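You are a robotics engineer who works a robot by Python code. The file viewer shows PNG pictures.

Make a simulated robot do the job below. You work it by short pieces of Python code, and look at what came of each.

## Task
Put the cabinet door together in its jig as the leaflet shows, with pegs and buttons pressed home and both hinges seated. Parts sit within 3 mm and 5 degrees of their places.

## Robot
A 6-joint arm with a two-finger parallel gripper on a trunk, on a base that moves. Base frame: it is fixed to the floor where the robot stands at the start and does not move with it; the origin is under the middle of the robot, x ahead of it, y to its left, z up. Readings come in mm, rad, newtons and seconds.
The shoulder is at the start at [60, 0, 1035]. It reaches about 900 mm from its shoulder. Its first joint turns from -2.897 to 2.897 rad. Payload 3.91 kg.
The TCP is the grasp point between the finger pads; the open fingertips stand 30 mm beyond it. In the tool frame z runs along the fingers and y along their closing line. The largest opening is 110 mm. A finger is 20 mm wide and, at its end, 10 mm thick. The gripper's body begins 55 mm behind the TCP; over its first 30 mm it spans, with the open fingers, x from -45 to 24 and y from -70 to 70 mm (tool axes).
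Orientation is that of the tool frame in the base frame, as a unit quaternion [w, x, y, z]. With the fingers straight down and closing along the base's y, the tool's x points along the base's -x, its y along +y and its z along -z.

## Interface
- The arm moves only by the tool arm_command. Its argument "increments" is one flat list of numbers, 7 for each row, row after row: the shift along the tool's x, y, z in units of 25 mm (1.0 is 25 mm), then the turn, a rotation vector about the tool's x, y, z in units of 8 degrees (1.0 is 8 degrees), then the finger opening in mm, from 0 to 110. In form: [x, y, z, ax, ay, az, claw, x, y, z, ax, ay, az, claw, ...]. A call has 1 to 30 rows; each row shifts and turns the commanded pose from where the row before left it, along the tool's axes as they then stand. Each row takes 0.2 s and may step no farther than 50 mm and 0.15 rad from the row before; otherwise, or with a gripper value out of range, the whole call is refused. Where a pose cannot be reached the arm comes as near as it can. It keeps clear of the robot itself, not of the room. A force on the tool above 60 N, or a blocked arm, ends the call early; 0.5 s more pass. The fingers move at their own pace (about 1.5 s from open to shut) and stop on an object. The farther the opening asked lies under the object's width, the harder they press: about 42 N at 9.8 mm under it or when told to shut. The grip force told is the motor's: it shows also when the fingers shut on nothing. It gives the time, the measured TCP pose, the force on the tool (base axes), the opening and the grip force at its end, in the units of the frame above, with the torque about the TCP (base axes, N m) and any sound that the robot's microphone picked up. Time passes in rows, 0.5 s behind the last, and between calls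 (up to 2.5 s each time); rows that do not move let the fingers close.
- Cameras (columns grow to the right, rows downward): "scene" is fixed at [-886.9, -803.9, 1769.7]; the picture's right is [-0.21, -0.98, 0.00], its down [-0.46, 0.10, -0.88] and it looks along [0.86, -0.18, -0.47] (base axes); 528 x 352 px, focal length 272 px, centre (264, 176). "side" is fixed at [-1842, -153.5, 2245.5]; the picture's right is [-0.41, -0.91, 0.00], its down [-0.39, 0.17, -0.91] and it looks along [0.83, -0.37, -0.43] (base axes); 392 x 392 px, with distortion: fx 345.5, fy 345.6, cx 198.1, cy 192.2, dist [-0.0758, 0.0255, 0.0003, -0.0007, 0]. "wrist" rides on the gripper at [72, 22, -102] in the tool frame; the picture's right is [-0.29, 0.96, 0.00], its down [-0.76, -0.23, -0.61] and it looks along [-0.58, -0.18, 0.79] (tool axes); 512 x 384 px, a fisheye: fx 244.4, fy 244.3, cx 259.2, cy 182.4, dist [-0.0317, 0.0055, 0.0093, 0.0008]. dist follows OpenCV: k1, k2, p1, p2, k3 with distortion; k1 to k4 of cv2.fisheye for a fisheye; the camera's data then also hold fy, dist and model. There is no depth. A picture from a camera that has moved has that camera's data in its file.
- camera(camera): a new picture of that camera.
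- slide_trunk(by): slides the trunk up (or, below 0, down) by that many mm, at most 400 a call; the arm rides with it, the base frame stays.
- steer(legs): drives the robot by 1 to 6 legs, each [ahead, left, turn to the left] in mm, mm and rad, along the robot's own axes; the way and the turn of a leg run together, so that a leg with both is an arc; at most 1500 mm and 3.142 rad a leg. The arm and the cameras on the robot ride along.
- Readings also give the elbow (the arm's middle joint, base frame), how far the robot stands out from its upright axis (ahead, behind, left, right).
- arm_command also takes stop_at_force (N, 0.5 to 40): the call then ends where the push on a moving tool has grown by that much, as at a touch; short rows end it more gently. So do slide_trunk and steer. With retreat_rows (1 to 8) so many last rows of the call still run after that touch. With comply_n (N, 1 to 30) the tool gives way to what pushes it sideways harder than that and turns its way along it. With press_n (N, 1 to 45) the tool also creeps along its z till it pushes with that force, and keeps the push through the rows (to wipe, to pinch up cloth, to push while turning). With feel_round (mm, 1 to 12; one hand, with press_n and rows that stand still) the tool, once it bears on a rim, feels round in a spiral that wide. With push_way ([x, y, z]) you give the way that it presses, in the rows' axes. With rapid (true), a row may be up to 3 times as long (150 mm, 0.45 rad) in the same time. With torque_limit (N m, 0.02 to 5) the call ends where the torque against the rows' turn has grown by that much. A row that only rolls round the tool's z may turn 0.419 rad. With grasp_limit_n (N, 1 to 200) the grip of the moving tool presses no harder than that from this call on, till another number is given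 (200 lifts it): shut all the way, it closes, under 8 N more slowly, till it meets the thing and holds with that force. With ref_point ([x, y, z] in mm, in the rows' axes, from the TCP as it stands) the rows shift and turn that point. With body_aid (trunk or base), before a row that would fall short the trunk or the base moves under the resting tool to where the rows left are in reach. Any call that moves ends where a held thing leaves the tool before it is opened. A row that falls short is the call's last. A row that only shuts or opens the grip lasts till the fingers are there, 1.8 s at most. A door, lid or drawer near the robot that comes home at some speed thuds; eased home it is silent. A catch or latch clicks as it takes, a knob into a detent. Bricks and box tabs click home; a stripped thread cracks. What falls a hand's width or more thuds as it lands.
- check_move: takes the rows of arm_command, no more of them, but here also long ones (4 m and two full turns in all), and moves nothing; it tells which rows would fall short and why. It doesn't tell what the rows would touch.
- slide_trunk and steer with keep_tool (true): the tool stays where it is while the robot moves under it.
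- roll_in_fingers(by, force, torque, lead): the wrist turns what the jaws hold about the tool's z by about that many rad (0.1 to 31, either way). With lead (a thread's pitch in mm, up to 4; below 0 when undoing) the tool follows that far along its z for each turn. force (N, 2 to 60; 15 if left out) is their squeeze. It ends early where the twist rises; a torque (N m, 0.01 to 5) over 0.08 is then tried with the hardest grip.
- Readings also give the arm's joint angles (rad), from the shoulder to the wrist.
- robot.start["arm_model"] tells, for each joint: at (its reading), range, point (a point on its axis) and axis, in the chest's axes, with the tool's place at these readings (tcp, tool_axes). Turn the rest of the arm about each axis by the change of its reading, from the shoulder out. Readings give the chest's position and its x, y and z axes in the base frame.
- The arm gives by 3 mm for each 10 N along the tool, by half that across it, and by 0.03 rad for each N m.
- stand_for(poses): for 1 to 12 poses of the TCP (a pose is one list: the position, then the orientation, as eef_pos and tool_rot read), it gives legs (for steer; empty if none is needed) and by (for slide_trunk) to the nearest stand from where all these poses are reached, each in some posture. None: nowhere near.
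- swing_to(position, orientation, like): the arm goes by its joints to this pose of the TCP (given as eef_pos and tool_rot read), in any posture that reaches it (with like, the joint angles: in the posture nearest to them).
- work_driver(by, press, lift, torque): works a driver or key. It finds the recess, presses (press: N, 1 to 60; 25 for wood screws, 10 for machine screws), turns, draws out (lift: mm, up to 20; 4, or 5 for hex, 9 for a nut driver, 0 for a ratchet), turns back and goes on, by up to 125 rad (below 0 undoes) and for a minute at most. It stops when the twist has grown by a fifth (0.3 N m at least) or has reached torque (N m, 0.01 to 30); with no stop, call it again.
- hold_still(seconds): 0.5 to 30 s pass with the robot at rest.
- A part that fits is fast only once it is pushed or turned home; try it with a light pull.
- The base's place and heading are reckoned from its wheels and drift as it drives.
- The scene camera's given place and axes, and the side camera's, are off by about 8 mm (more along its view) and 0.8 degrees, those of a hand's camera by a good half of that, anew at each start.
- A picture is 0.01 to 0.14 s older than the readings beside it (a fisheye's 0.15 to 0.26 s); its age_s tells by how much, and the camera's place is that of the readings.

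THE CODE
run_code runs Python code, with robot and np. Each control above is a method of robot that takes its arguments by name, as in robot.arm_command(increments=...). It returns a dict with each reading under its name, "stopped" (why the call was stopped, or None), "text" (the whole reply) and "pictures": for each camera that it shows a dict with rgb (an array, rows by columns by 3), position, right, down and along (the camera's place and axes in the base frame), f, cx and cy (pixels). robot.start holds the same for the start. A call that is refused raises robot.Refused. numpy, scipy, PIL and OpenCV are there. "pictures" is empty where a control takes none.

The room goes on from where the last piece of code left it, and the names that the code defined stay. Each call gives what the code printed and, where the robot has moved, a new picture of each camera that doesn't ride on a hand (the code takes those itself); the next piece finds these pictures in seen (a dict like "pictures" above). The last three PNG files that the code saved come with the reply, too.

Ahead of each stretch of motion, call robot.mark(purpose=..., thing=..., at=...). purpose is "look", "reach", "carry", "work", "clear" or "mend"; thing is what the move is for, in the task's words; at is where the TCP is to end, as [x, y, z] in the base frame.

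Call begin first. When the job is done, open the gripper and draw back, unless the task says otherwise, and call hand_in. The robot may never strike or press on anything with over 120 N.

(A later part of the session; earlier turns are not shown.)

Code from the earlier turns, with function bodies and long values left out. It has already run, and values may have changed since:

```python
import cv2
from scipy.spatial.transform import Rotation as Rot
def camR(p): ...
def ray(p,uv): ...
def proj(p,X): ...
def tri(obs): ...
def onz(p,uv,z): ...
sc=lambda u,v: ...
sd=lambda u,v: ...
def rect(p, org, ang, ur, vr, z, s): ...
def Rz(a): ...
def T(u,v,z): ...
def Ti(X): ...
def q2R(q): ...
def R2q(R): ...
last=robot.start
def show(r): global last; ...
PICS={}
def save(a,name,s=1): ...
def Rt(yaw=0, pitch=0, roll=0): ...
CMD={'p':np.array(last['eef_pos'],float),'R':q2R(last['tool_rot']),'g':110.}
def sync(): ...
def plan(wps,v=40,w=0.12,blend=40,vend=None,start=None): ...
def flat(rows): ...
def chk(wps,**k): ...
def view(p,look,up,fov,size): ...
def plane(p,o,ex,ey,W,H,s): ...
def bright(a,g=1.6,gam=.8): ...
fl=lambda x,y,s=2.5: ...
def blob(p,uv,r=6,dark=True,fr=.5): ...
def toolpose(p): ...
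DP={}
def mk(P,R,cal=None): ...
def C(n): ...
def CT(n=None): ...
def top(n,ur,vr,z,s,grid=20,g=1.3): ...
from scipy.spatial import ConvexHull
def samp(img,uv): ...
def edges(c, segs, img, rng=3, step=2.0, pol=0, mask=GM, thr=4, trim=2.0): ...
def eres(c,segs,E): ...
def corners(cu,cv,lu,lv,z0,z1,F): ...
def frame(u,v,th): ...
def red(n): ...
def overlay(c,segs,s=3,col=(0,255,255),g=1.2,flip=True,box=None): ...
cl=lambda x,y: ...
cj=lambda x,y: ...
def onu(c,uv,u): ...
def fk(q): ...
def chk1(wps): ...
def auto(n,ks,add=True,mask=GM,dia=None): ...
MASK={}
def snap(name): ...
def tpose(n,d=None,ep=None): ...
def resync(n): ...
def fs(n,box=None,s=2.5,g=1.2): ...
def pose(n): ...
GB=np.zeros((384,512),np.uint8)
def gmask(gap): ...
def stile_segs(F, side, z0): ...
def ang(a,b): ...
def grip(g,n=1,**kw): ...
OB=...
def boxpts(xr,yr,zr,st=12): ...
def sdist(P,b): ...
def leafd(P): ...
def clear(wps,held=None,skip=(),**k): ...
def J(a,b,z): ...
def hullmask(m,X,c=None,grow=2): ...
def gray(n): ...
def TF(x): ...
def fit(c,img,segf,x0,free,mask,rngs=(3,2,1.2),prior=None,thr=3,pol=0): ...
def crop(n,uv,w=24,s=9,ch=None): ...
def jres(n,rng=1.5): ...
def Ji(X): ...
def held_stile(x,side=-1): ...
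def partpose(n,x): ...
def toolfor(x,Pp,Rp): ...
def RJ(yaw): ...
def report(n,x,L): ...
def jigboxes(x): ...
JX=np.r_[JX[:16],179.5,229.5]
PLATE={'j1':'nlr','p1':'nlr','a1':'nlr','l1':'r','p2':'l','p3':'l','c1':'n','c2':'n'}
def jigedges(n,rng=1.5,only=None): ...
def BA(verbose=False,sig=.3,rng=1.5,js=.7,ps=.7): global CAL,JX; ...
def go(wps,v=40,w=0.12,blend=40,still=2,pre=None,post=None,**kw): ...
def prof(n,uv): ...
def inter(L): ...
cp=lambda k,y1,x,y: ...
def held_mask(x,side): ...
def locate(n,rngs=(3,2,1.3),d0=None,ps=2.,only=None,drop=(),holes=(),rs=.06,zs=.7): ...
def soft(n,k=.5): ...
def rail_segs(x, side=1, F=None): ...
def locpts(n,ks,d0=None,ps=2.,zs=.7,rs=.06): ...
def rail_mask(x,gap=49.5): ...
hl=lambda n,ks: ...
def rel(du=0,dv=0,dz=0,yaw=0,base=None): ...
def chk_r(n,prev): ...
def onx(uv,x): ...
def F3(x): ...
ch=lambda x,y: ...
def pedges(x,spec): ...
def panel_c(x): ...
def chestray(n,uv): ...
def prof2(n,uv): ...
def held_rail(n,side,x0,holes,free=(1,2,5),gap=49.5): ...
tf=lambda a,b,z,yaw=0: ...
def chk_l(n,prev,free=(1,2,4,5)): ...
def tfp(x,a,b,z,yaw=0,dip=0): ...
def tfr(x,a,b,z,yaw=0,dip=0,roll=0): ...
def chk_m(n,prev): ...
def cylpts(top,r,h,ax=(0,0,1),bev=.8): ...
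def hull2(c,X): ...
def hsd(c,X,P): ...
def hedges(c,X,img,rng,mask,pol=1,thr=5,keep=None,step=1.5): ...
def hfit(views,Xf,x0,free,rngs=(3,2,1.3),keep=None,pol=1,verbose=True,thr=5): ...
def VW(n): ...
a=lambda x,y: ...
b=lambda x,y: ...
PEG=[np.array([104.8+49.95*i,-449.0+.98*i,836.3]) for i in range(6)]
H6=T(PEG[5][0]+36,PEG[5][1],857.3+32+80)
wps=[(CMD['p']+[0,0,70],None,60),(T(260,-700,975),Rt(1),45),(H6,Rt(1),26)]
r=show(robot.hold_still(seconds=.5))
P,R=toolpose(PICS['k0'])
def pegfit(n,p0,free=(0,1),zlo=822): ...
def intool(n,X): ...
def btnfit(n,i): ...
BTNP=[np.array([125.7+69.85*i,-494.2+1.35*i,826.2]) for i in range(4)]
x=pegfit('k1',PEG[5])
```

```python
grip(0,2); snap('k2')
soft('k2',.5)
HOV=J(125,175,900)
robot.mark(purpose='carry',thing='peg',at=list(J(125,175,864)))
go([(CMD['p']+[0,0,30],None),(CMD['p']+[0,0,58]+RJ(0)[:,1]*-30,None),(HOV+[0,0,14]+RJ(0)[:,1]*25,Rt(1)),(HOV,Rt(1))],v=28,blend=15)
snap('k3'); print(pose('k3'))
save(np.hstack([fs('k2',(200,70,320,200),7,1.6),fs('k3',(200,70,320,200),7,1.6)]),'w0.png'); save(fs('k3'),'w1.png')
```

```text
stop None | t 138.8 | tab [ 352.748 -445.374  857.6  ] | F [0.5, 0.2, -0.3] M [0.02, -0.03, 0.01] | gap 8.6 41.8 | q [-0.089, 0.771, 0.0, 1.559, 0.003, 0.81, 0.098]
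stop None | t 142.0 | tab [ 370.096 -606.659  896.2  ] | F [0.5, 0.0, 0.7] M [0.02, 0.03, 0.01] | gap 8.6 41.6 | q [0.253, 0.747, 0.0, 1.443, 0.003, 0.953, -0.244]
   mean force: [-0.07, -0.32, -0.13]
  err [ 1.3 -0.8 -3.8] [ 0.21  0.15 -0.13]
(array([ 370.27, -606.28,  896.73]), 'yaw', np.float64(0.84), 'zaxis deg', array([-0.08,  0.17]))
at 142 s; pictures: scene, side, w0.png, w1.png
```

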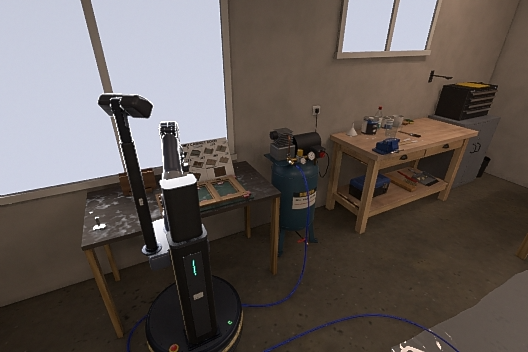

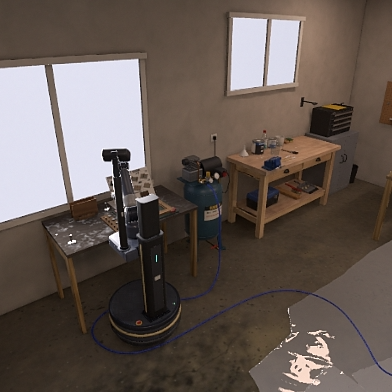

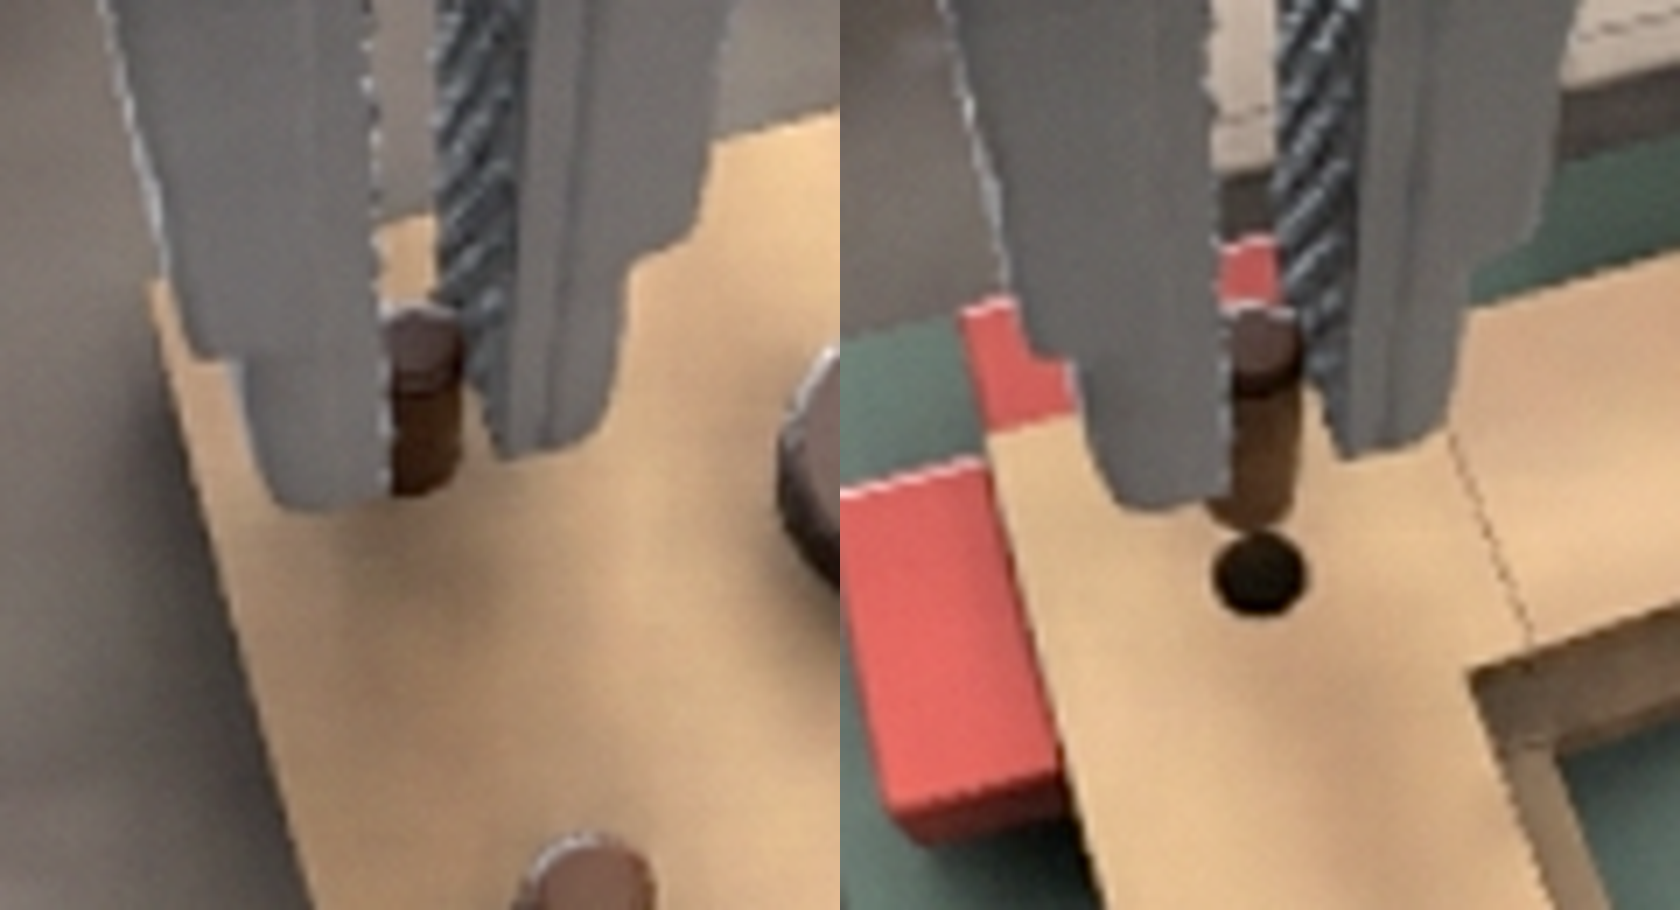

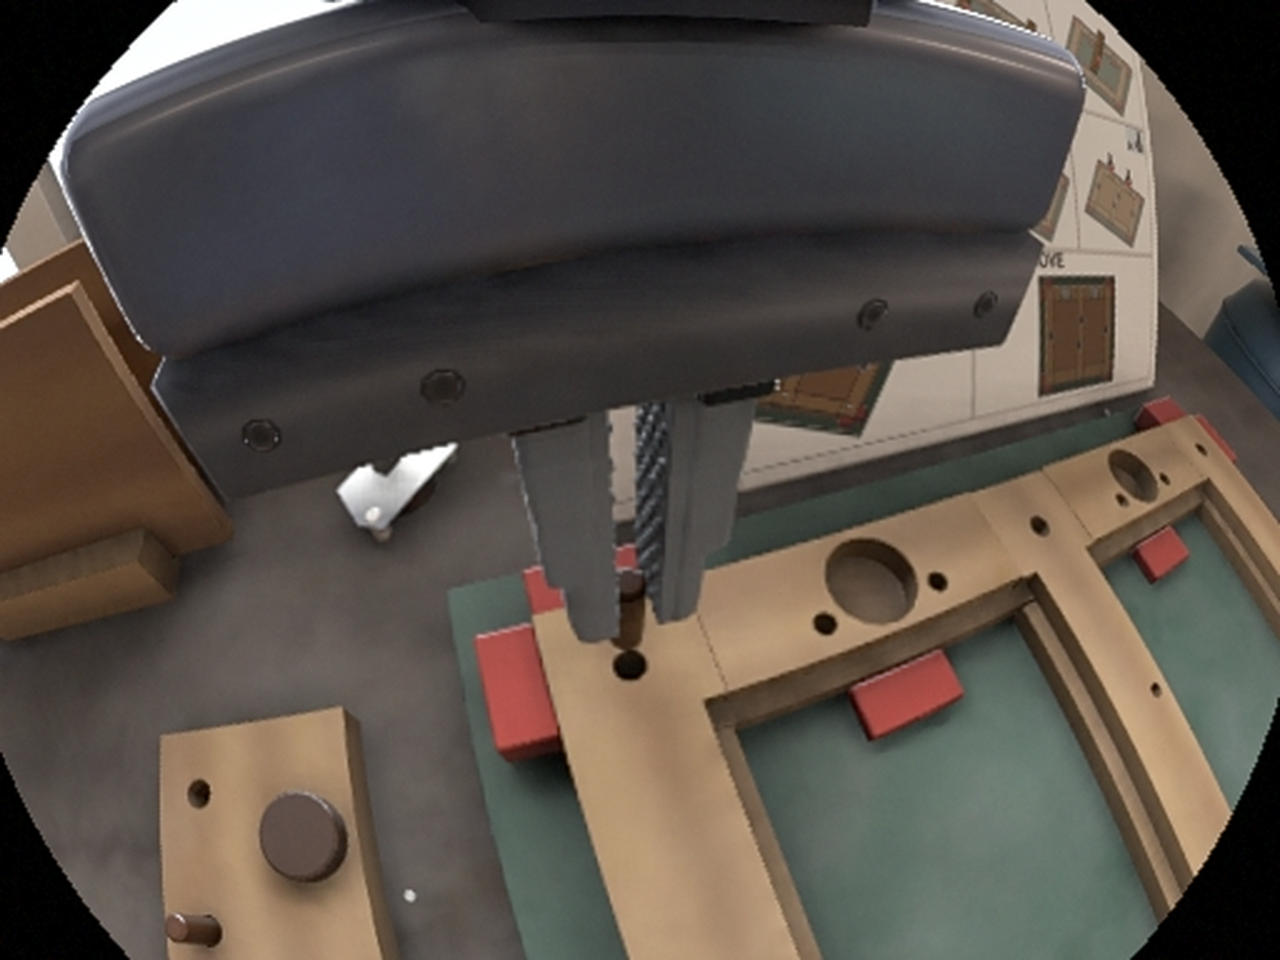

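```python
def fmask(gap):
    m=GB.copy();c=CT()
    for s in(-1,1):
        X=[(x,s*(gap/2+y),z) for x in(-10,10) for y,z in((0,27),(3,30.5),(11,30),(16,0),(18,-55),(0,-55))]
        uv=proj(c,X); cv2.fillConvexPoly(m,(uv[ConvexHull(uv).vertices]*16).round().astype(np.int32),1,8,4)
    return m
def pegtool(x): return cylpts(np.array([x[0],x[1],x[2]]),4.9,x[3],ax=(np.sin(np.radians(x[4])),0,-np.cos(np.radians(x[4]))))
kk=lambda x,y:(319-(((x%840)+.5)/7-.5),199-((y+.5)/7-.5))
ct=CT()
def ony(uv,y): d=ray(ct,uv)[0];return (ct['position']+d*(y-ct['position'][1])/d[1])
def onx(uv,x): d=ray(ct,uv)[0];return (ct['position']+d*(x-ct['position'][0])/d[0])
print('top centre',onz(ct,kk(1262,345),21.3),'k2 base near',onz(ct,kk(410,496),39.6),'tip near edge',onx(kk(1250,529),4.3))
x=hfit([(ct,gray('k3'),fmask(8.6))],pegtool,[0,0,21.3,26,0],[1,3],keep=lambda X,x:X[:,2]>30,rngs=(2,1.3))
MASK['k3']=gmask(9); PLATE['k3']='l'
locate('k3',d0=[0,0,0,0,0,0],only=[8,10,11]); c=C('k3')
u,r=blob(PICS['k3'],kk(1260,574),9); u,r=blob(PICS['k3'],u,9); X=onz(c,u,JX[3]+20)[0]; print('hole',Ji(X),intool('k3',X),'dia',2*r*np.linalg.norm(X-c['position'])/244)
```

```text
top centre [[-0.135 -0.938 21.3  ]] k2 base near [[ 4.901  1.805 39.6  ]] tip near edge [ 4.3    1.735 48.385]
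hfit [ 0.    0.68 21.3  27.15  0.  ] n [13] med 0.15
k3 DP [ 0.83  0.33  1.23 -0.02 -0.01  0.08] sd [0.12 0.11 0.19 0.05 0.06 0.04]
k3 {(6, 5, 4): (5, 0.57), (6, 6, 5): (5, 0.44), (6, 7, 6): (6, -0.06), (7, 4, 7): (1, -0.57), (7, 5, 4): (11, 0.38), (7, 6, 5): (2, 0.67), (8, 4, 7): (8, -0.06), (8, 5, 4): (7, 0.18), (8, 6, 5): (7, -0.05), (8, 7, 6): (7, 0.17), (9, 4, 7): (1, -1.15), (10, 4, 7): (13, -0.48), (10, 5, 4): (1, -1.53), (10, 6, 5): (9, -0.23), (10, 7, 6): (23, -0.2), (11, 4, 7): (20, 0.05), (11, 5, 4): (10, 0.06), (11, 6, 5): (19, -0.13), (11, 7, 6): (11, 0.19), (12, 6, 7): (19, -0.1)}
hole [126.665 174.85  832.65 ] [ 0.634 -0.005 65.311] dia 11.270991677577879
at 142 s; pictures: none, as the robot has not moved
```

```python
resync('k3'); z0=CMD['p'][2]
robot.mark(purpose='work',thing='peg',at=list(J(125,175,862)))
go([rel(-.3,-.2,-12),rel(-.3,-.2,-37)],v=4,blend=1,stop_at_force=15,still=0)
show(robot.hold_still(seconds=.5)); print('went',z0-DP['k3'][2]-last['eef_pos'][2])
snap('k4'); save(fs('k4',(180,70,340,200),7,1.6),'w0.png')
```

```text
stop stopped in row 9: the force on the tool changed by as much as was asked; the commanded pose now lies on the row's line, as far along as the tool got | t 144.2 | tab [ 369.784 -603.573  882.9  ] | F [-0.7, 0.1, 2.3] M [-0.01, 0.0, -0.01] | gap 8.6 41.9 | q [0.251, 0.771, 0.0, 1.452, 0.003, 0.92, -0.243]
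t: 144.2
eef_pos: [835.4, -602.3, 882.9]
tool_rot: [-0.002, -0.139, 0.99, 0.002]
ft_force: [-0.7, 0.1, 2.3]
wrist_torque: [-0.01, 0.0, -0.01]
finger_gap: 8.6
grasp_force: 41.9
joint angles: [0.251, 0.771, 0.0, 1.452, 0.003, 0.92, -0.243]
elbow: [586.3, -611.1, 1315.8]
joints allow a turn about the tool's z of: [3.142, -2.618]
trunk travel left (down, up): [-475.0, 115.0]
robot x, y, heading: [297.2, -643.4, 0.289]
stands out: [579.0, 296.0, 296.0, 296.0]
chest position: [298.9, -638.2, 1034.4]
chest axes: [[0.9589, 0.2838, -0.0008], [-0.2838, 0.9589, -0.0002], [0.0007, 0.0004, 1.0]]
stopped in row 9: the force on the tool changed by as much as was asked; the commanded pose now lies on the row's line, as far along as the tool got
stop None | t 144.8 | tab [ 369.442 -603.689  882.9  ] | F [1.1, 1.1, 2.3] M [0.03, -0.04, 0.01] | gap 8.6 42.3 | q [0.251, 0.77, 0.0, 1.456, 0.005, 0.916, -0.244]
went 13.834905143289006
at 145 s; pictures: scene, side, w0.png
```

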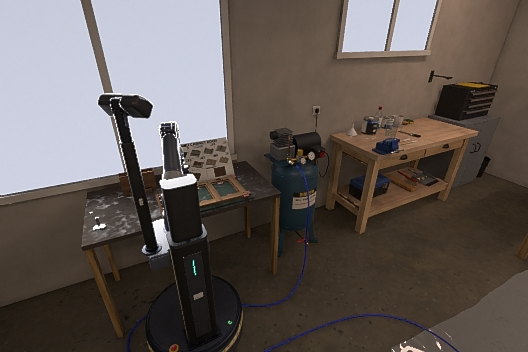

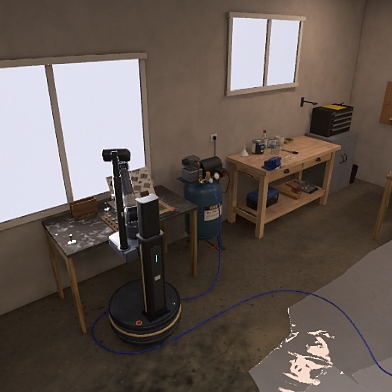

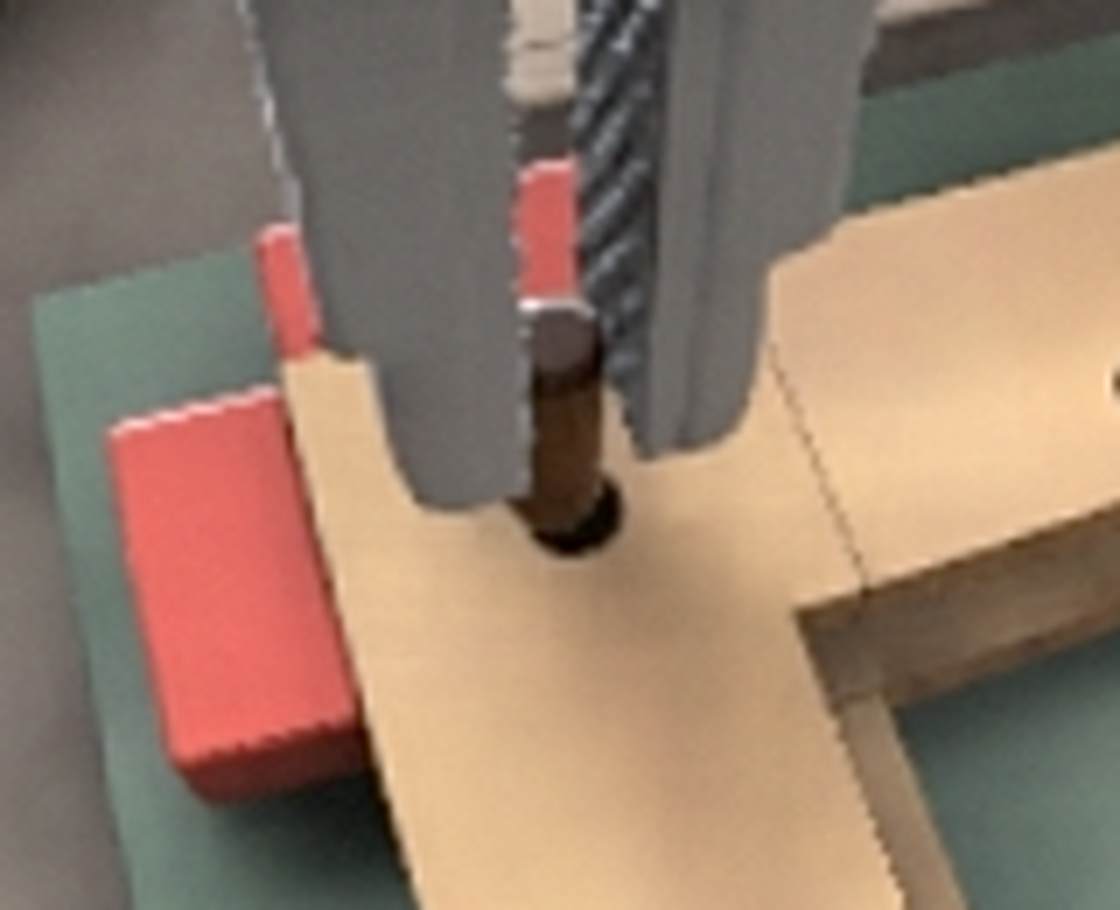

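```python
MASK['k4']=gmask(9); PLATE['k4']='l'
locate('k4',d0=DP['k3'],only=[8,11]); HOLE=J(126.665,174.85,JX[3]+20); print(intool('k4',HOLE))
c=C('k4'); k2=lambda x,y:(339-((x+.5)/7-.5),199-((y+.5)/7-.5)); print(intool('k4',onz(c,k2(574,513),JX[3]+20)[0]))
x=hfit([(ct,gray('k4'),fmask(8.6))],pegtool,[0,0.3,21.3,28,0],[1],keep=lambda X,x:(X[:,2]>28)&(X[:,2]<42),rngs=(2,1.3))
```

```text
k4 DP [ 0.41  0.09  0.24  0.01 -0.01  0.05] sd [0.14 0.11 0.19 0.05 0.06 0.05]
k4 {(6, 5, 4): (5, 0.52), (6, 6, 5): (5, 0.47), (6, 7, 6): (5, -0.08), (7, 5, 4): (11, 0.3), (8, 4, 7): (7, -0.06), (8, 5, 4): (7, 0.22), (8, 6, 5): (7, 0.04), (8, 7, 6): (7, 0.27), (10, 4, 7): (14, -0.59), (10, 5, 4): (7, -1.57), (10, 6, 5): (7, -0.04), (10, 7, 6): (24, -0.22), (11, 4, 7): (20, -0.06), (11, 5, 4): (10, 0.19), (11, 6, 5): (20, -0.07), (11, 7, 6): (11, 0.1), (12, 6, 7): (21, 0.0)}
[-0.004 -1.506 50.798]
[ 2.208 -1.336 50.798]
Traceback (most recent call last):
  File "code96", line 5, in <module>
    x=hfit([(ct,gray('k4'),fmask(8.6))],pegtool,[0,0.3,21.3,28,0],[1],keep=lambda X,x:(X[:,2]>28)&(X[:,2]<42),rngs=(2,1.3))
  File "code87", line 29, in hfit
    s=least_squares(f,x[free],loss='cauchy',diff_step=None,x_scale=1.);x[free]=s.x
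  File "code87", line 28, in f
    z=x.copy();z[free]=y;X=Xf(z);return np.r_[np.concatenate([hsd(c,X,P) for c,P in D])/.3,(y-np.array(x0)[free])/10]
                                              ~~~~~~~~~~~~~~^^^^^^^^^^^^^^^^^^^^^^^^^^^
ValueError: need at least one array to concatenate
at 145 s; pictures: none, as the robot has not moved
```

```python
resync('k4')
go([rel(-1.2,-1.8,.3)],v=1.5,still=0)
r=show(robot.arm_command(increments=[0,0,0,0,0,0,0]*5,press_n=25,feel_round=3)); print(r['text'])
```

```text
stop None | t 145.5 | tab [ 368.743 -606.297  882.4  ] | F [0.5, 0.6, 0.1] M [0.02, 0.02, -0.02] | gap 8.6 42.2 | q [0.255, 0.77, 0.0, 1.459, 0.003, 0.915, -0.246]
  err [-0.5  0.2 -1.4] [ 0.01  0.22 -0.06]
stop stopped in row 5: it sank and bears again, or is held from two sides; the commanded pose is now the measured one | t 149.3 | tab [ 368.112 -606.335  860.8  ] | F [-1.2, -1.6, 0.9] M [-0.04, 0.08, -0.02] | gap 8.6 42.0 | q [0.257, 0.815, 0.0, 1.456, 0.009, 0.885, -0.258]
t: 149.3
eef_pos: [834.5, -605.4, 860.8]
tool_rot: [-0.007, -0.142, 0.99, 0.005]
ft_force: [-1.2, -1.6, 0.9]
mean force: [-1.17, 0.13, 10.4]
wrist_torque: [-0.04, 0.08, -0.02]
finger_gap: 8.6
grasp_force: 42.0
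joint angles: [0.257, 0.815, 0.0, 1.456, 0.009, 0.885, -0.258]
elbow: [597.0, -613.7, 1305.3]
joints allow a turn about the tool's z of: [3.142, -2.618]
the tool went since the first touch: [-0.1, 0.5, -20.8]
trunk travel left (down, up): [-475.0, 115.0]
robot x, y, heading: [297.1, -643.4, 0.289]
stands out: [580.0, 296.0, 296.0, 296.0]
chest position: [298.8, -638.3, 1034.2]
chest axes: [[0.9589, 0.2837, -0.0007], [-0.2837, 0.9589, -0.0001], [0.0006, 0.0003, 1.0]]
heard: snap
stopped in row 5: it sank and bears again, or is held from two sides; the commanded pose is now the measured one
at 149 s; pictures: scene, side
```

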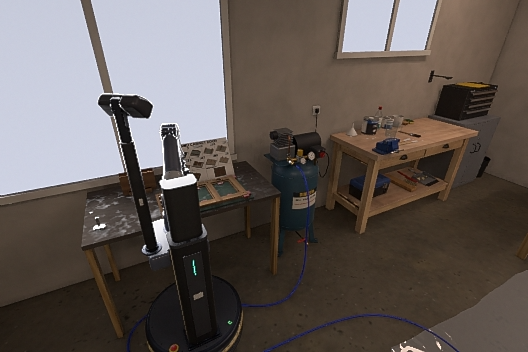

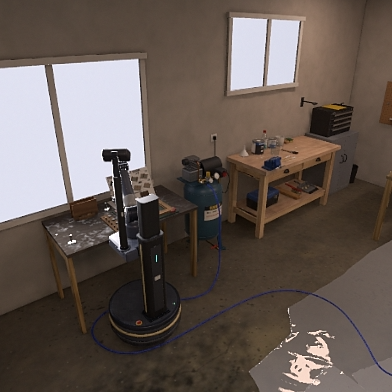

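```python
sync(); snap('k5')
def pull(mm=2.2):
    r=robot.arm_command(increments=[0,0,-mm/25,0,0,0,CMD['g']]+[0,0,0,0,0,0,CMD['g']]*3); show(r); print('  pull mean force',r.get('mean force')); CMD['p']=CMD['p']+CMD['R']@[0,0,-mm]; return r
pull(); snap('k6')
save(np.hstack([fs('k5',(180,70,340,200),5,1.6),fs('k6',(180,70,340,200),5,1.6)]),'w0.png')
```

```text
stop None | t 150.1 | tab [ 368.112 -606.335  860.9  ] | F [-2.4, -1.1, -0.5] M [-0.03, 0.09, 0.0] | gap 8.6 42.3 | q [0.257, 0.815, 0.0, 1.456, 0.009, 0.887, -0.257]
  pull mean force [-1.99, -1.78, -1.18]
at 150 s; pictures: scene, side, w0.png
```

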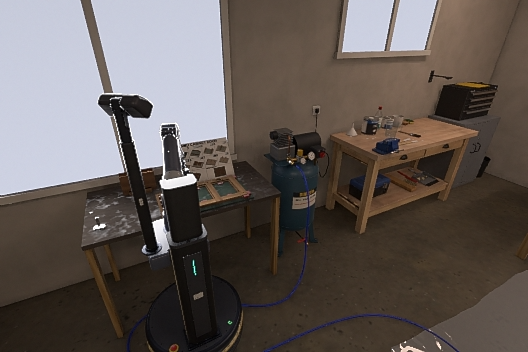

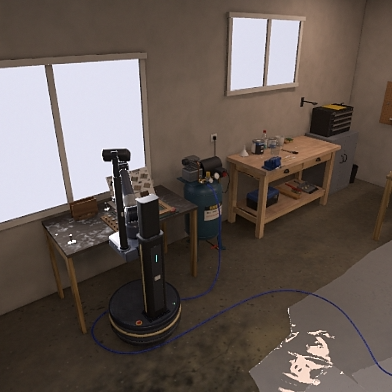

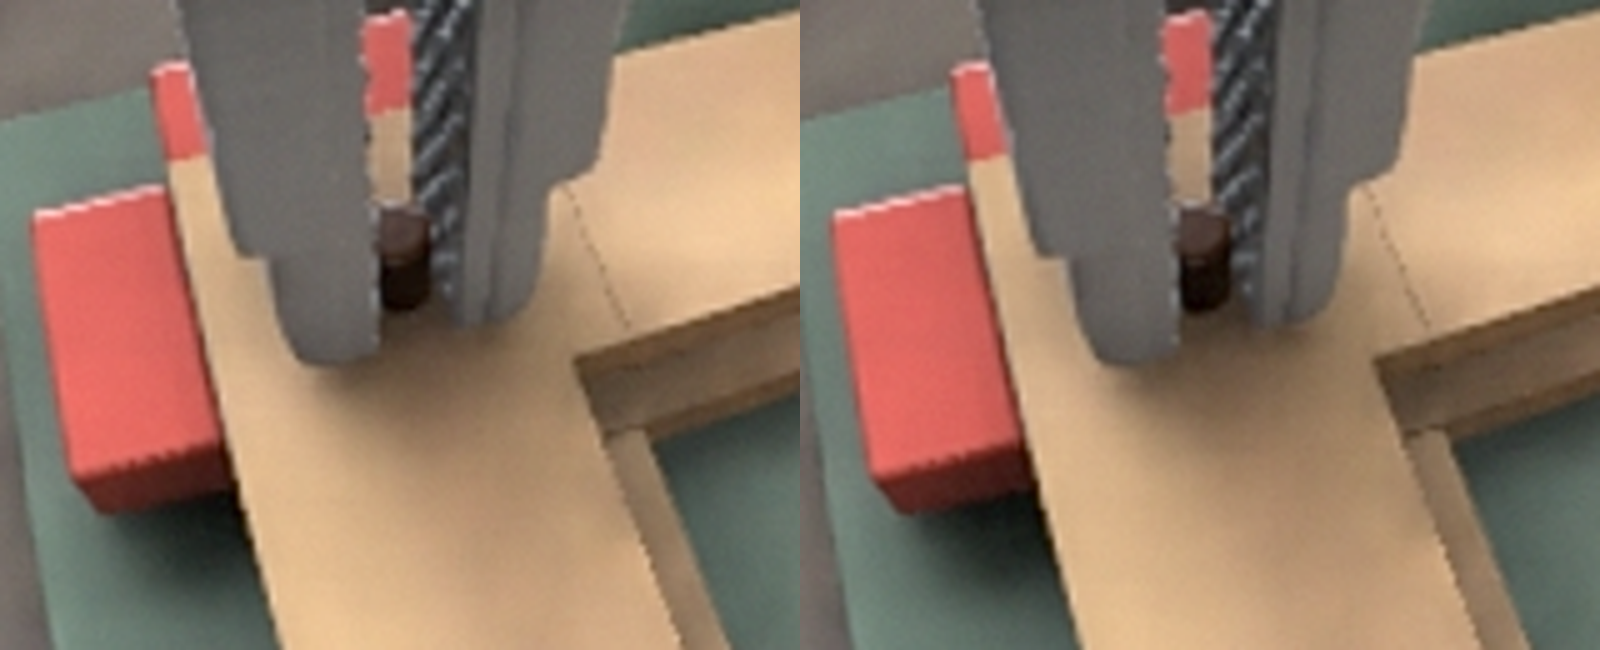

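```python
print(OB.keys() if isinstance(OB,dict) else OB)
snap('k7'); print(pose('k7'))
save(fs('k7',s=2),'k7.png')
save(robot.camera(camera='scene')['pictures']['scene']['rgb'],'sc.png',2)
```

```text
dict_keys(['panels', 'rack', 'hingeA', 'hingeB', 'tray', 'wall', 'chest', 'armbase', 'jig', 'table', 'sill', 'mullion'])
(array([ 367.72, -606.3 ,  860.97]), 'yaw', np.float64(1.16), 'zaxis deg', array([-0.81,  0.57]))
at 150 s; pictures: k7.png, sc.png
```

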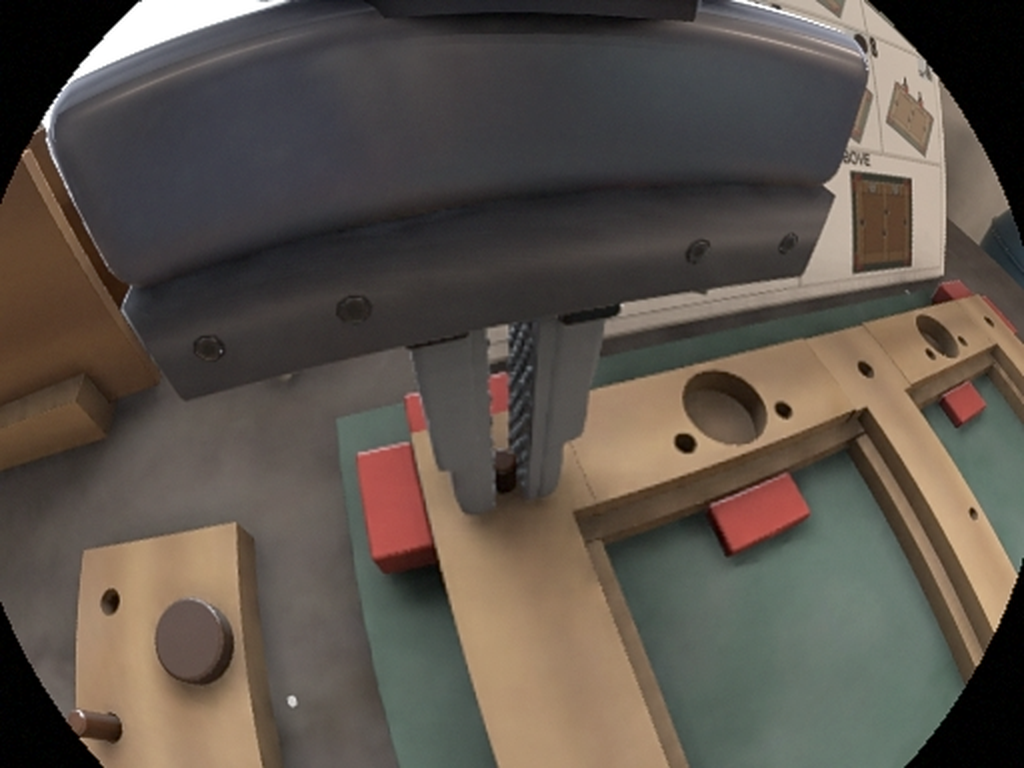

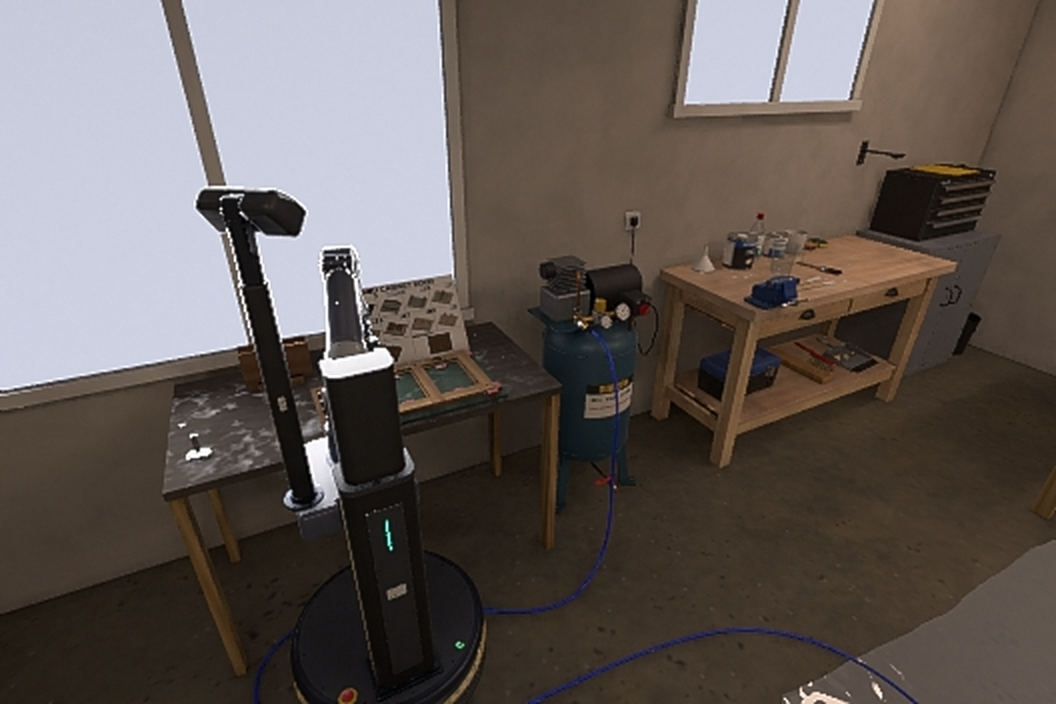

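```python
print(OB)
pg=PEG[4]
wps=[(T(*Ti(CMD['p'])[:2],895),Rt(1),24),(T(pg[0],pg[1],897),Rt(1),22),(T(pg[0],pg[1],889.5),Rt(1),22)]
g0=CMD['g']; CMD['g']=24
clear(wps); chk(wps); CMD['g']=g0
```

```text
{'panels': ((472, 544), (-447, -229), (798.5, 948)), 'rack': ((450, 566), (-405, -272), (798.5, 831)), 'hingeA': ((135, 185), (-135, -65), (798.5, 900)), 'hingeB': ((445, 515), (-580, -515), (798.5, 900)), 'tray': ((80, 380), (-515, -420), (798.5, 856)), 'wall': ((687, 900), (-1300, 200), (0, 2000)), 'chest': ((-300, 20), (-640, -360), (795, 875)), 'armbase': ((-200, -11), (-590, -410), (875, 1120)), 'jig': ((65, 425), (-1012, -555), (798.5, 835)), 'table': ((40, 680), (-1220, -10), (700, 798.5)), 'sill': ((654, 900), (-1300, 200), (824, 878)), 'mullion': ((653, 900), (-322, -255), (824, 2000))}
{('fing', 'tray'): (4, [305.0, -445.0, 890.0]), ('fing', 'jig'): (0, [368.0, -606.0, 866.0])}
8 every row is in reach
at 150 s; pictures: scene, side
```

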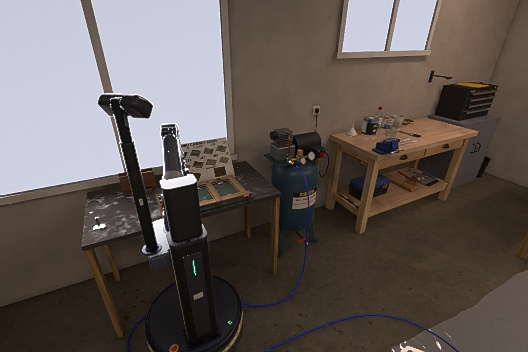

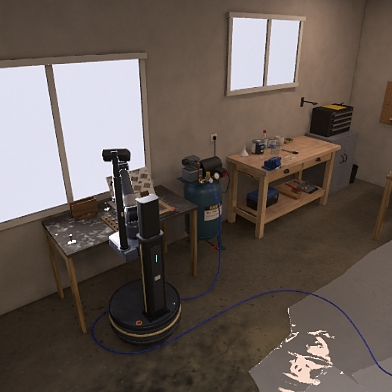

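```python
robot.mark(purpose='clear',thing='peg',at=wps[0][0].round(1).tolist())
grip(24,1)
robot.mark(purpose='reach',thing='peg',at=T(pg[0],pg[1],857.5).round(1).tolist())
r=go(wps,blend=20)
snap('k8'); print(pose('k8'))
def circ(c,r,n=16):
    P=[np.array(c)+r*np.array([np.cos(t),np.sin(t),0]) for t in np.linspace(0,2*np.pi,n+1)]
    return [(P[i],P[i+1]) for i in range(n)]
segs=[]
for i in range(5): segs+=circ(T(*PEG[i]),5)+circ(T(PEG[i][0],PEG[i][1],818),5)
segs+=circ(J(125,175,842.6),5)+circ(J(125,175,832.6),5)
save(overlay(C('k8'),segs,s=3),'k8.png')
```

```text
stop None | t 150.9 | tab [ 370.077 -606.344  862.9  ] | F [-0.3, -0.7, 0.3] M [0.02, 0.01, 0.01] | gap 24.4 0.0 | q [0.257, 0.815, 0.0, 1.45, 0.007, 0.892, -0.257]
stop None | t 153.2 | tab [ 307.099 -443.805  887.4  ] | F [0.1, 0.4, -0.2] M [0.01, 0.0, 0.03] | gap 23.2 0.1 | q [-0.105, 0.621, 0.0, 1.717, -0.002, 0.803, 0.117]
   mean force: [-0.3, -0.15, 0.12]
  err [ 2.5  1.3 -2.1] [-0.11 -0.02 -0.02]
(array([ 307.02, -444.3 ,  887.34]), 'yaw', np.float64(0.79), 'zaxis deg', array([ 0.02, -0.07]))
at 153 s; pictures: scene, side, k8.png
```

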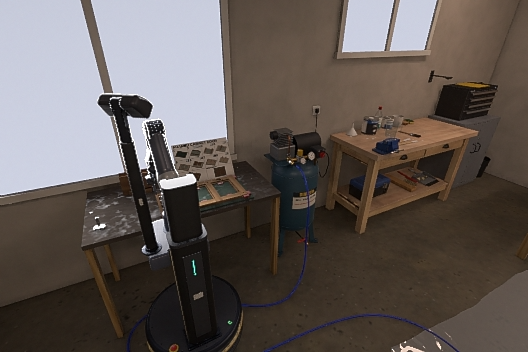

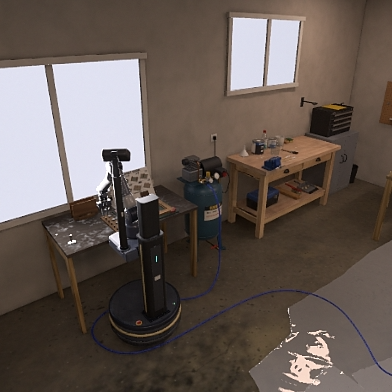

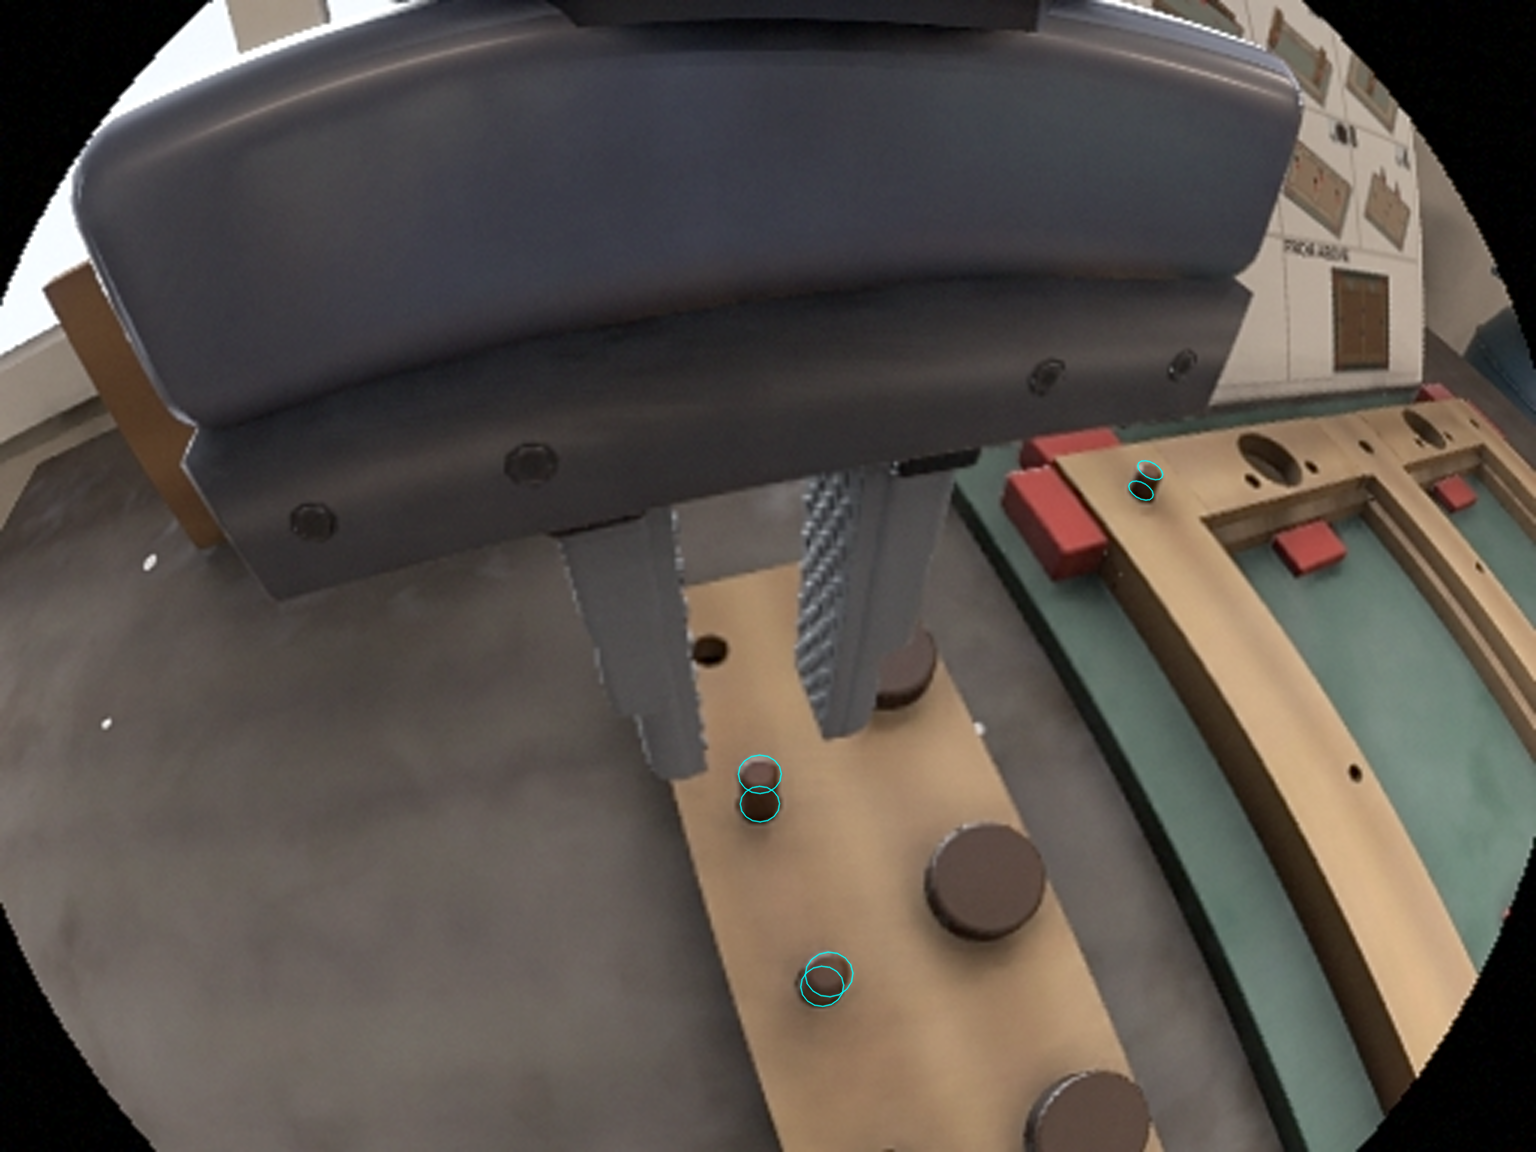

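```python
save(fs('j1',s=2.5),'j1.png'); save(fs('l1',s=3),'l1.png')
x=pegfit('k8',PEG[4]); print(intool('k8',T(*x[:3])))
```

```text
hfit [ 303.51 -444.77  836.3     4.85] n [24] med 0.26
[ 3.525 -0.364 51.037]
at 153 s; pictures: j1.png, l1.png
```

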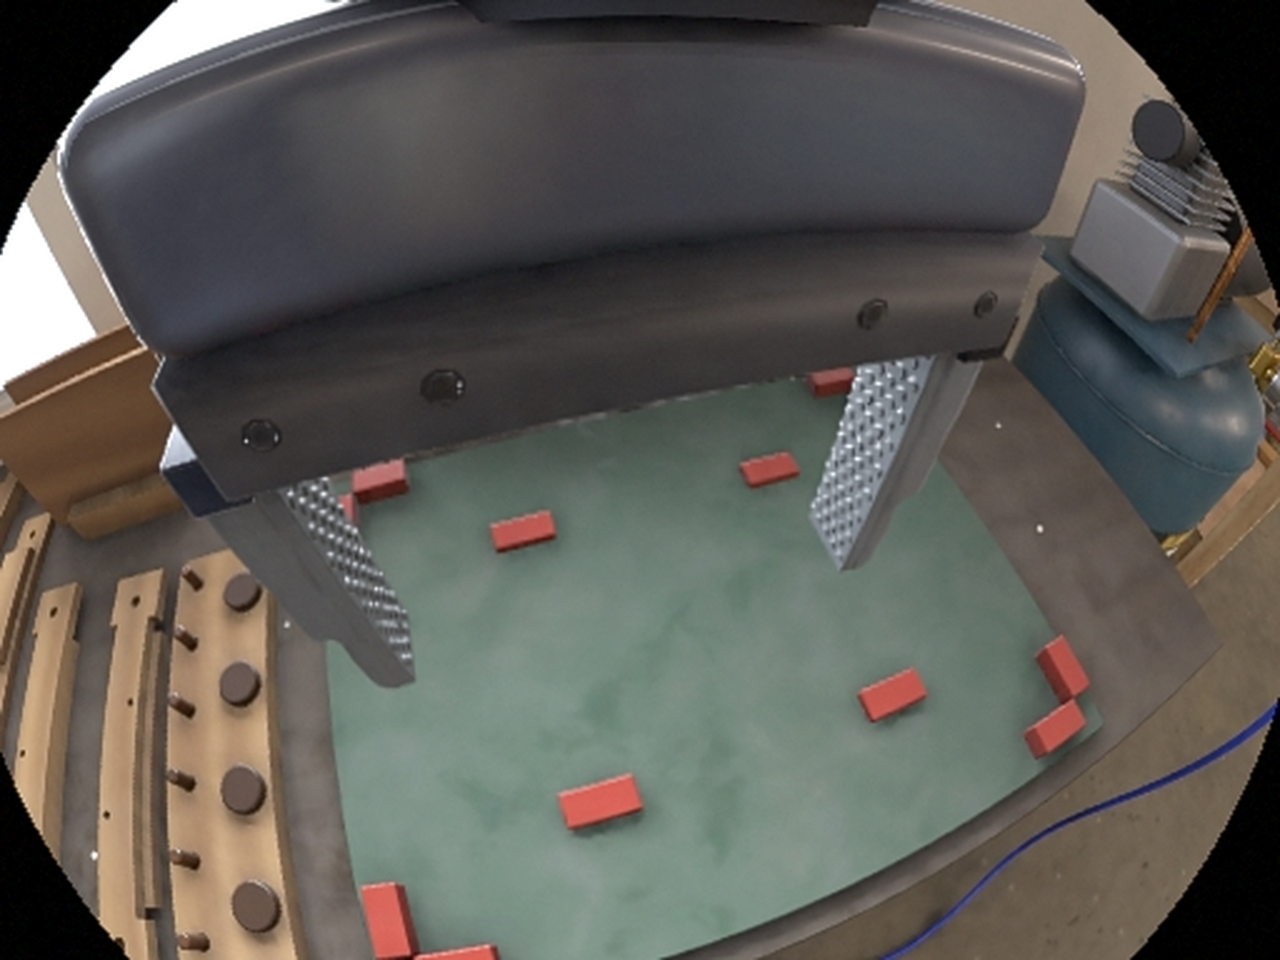

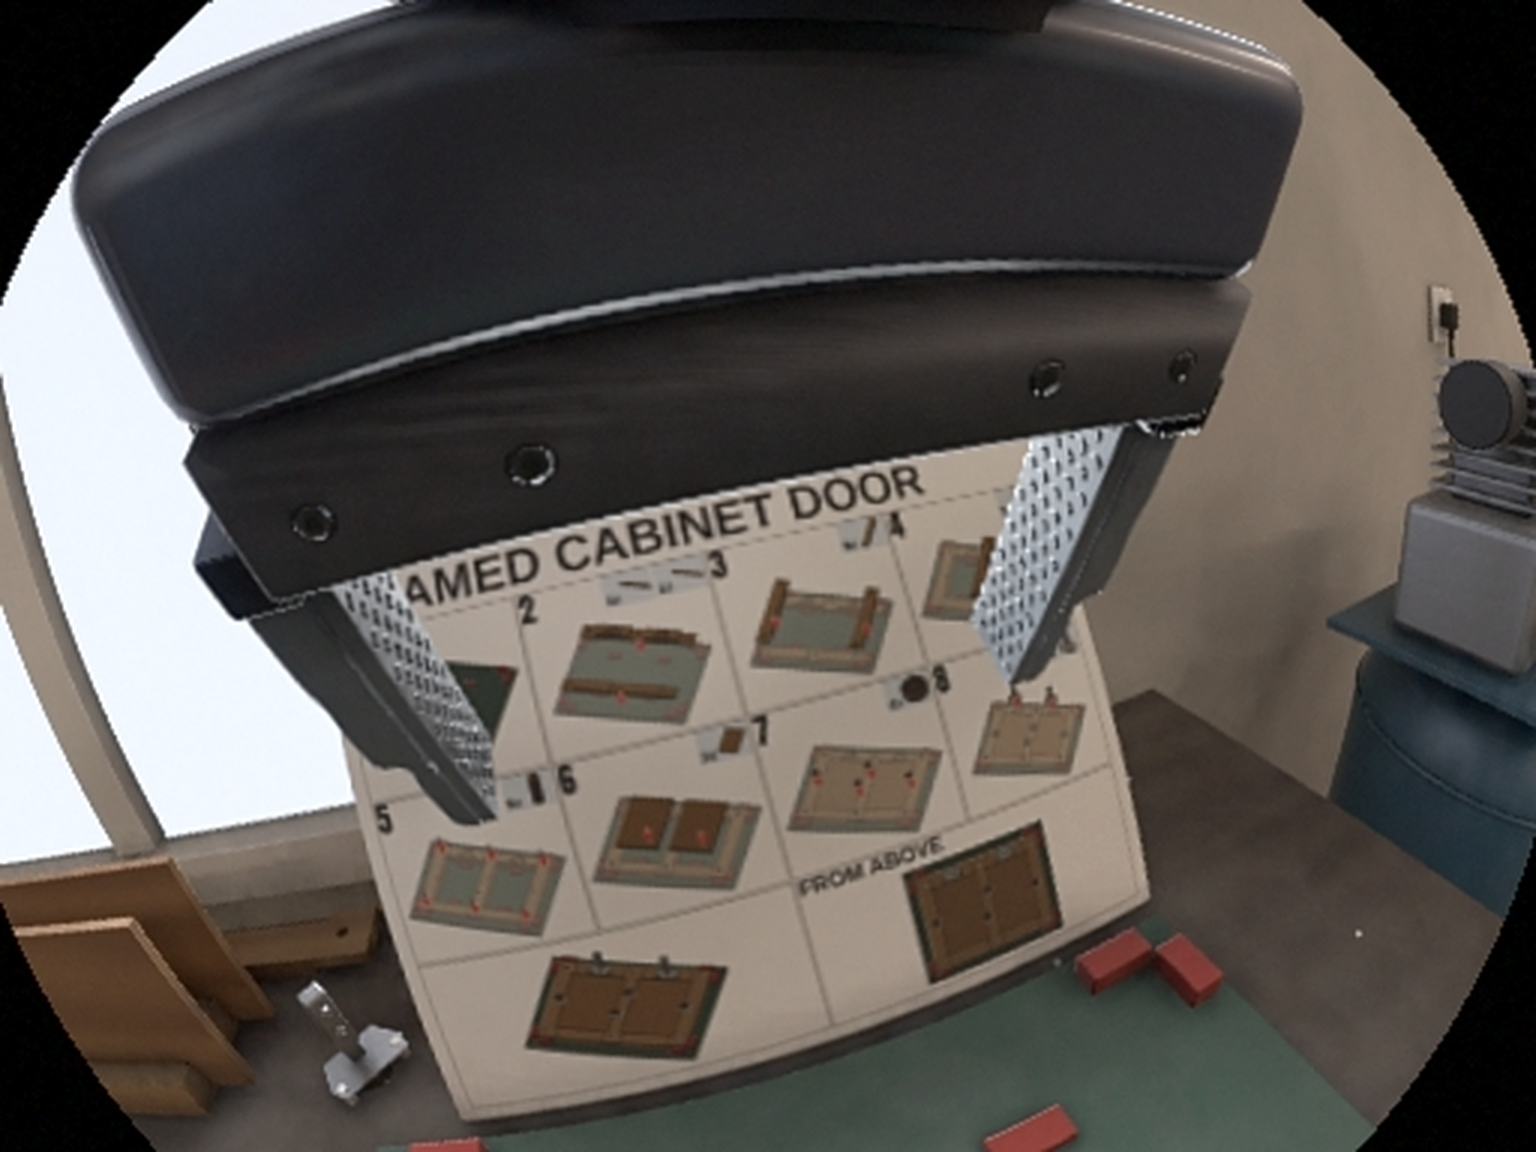

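```python
r=go([(T(304.0,-445.0,858.5),Rt(1),22)],v=20)
snap('k9'); print(pose('k9')); print(intool('k9',T(*PEG[4])))
save(overlay(C('k9'),segs,s=4,box=(160,60,360,220)),'k9.png')
```

```text
stop None | t 154.4 | tab [ 305.191 -444.744  857.1  ] | F [0.1, -0.4, -0.1] M [0.02, 0.0, 0.01] | gap 23.2 0.0 | q [-0.101, 0.688, 0.0, 1.735, -0.002, 0.717, 0.113]
   mean force: [-0.03, 0.16, -0.3]
  err [ 1.2  0.3 -1.4] [-0.11 -0.02 -0.13]
(array([ 305.19, -445.63,  857.05]), 'yaw', np.float64(0.85), 'zaxis deg', array([ 0.02, -0.11]))
[ 0.584  0.597 20.754]
at 154 s; pictures: scene, side, k9.png
```

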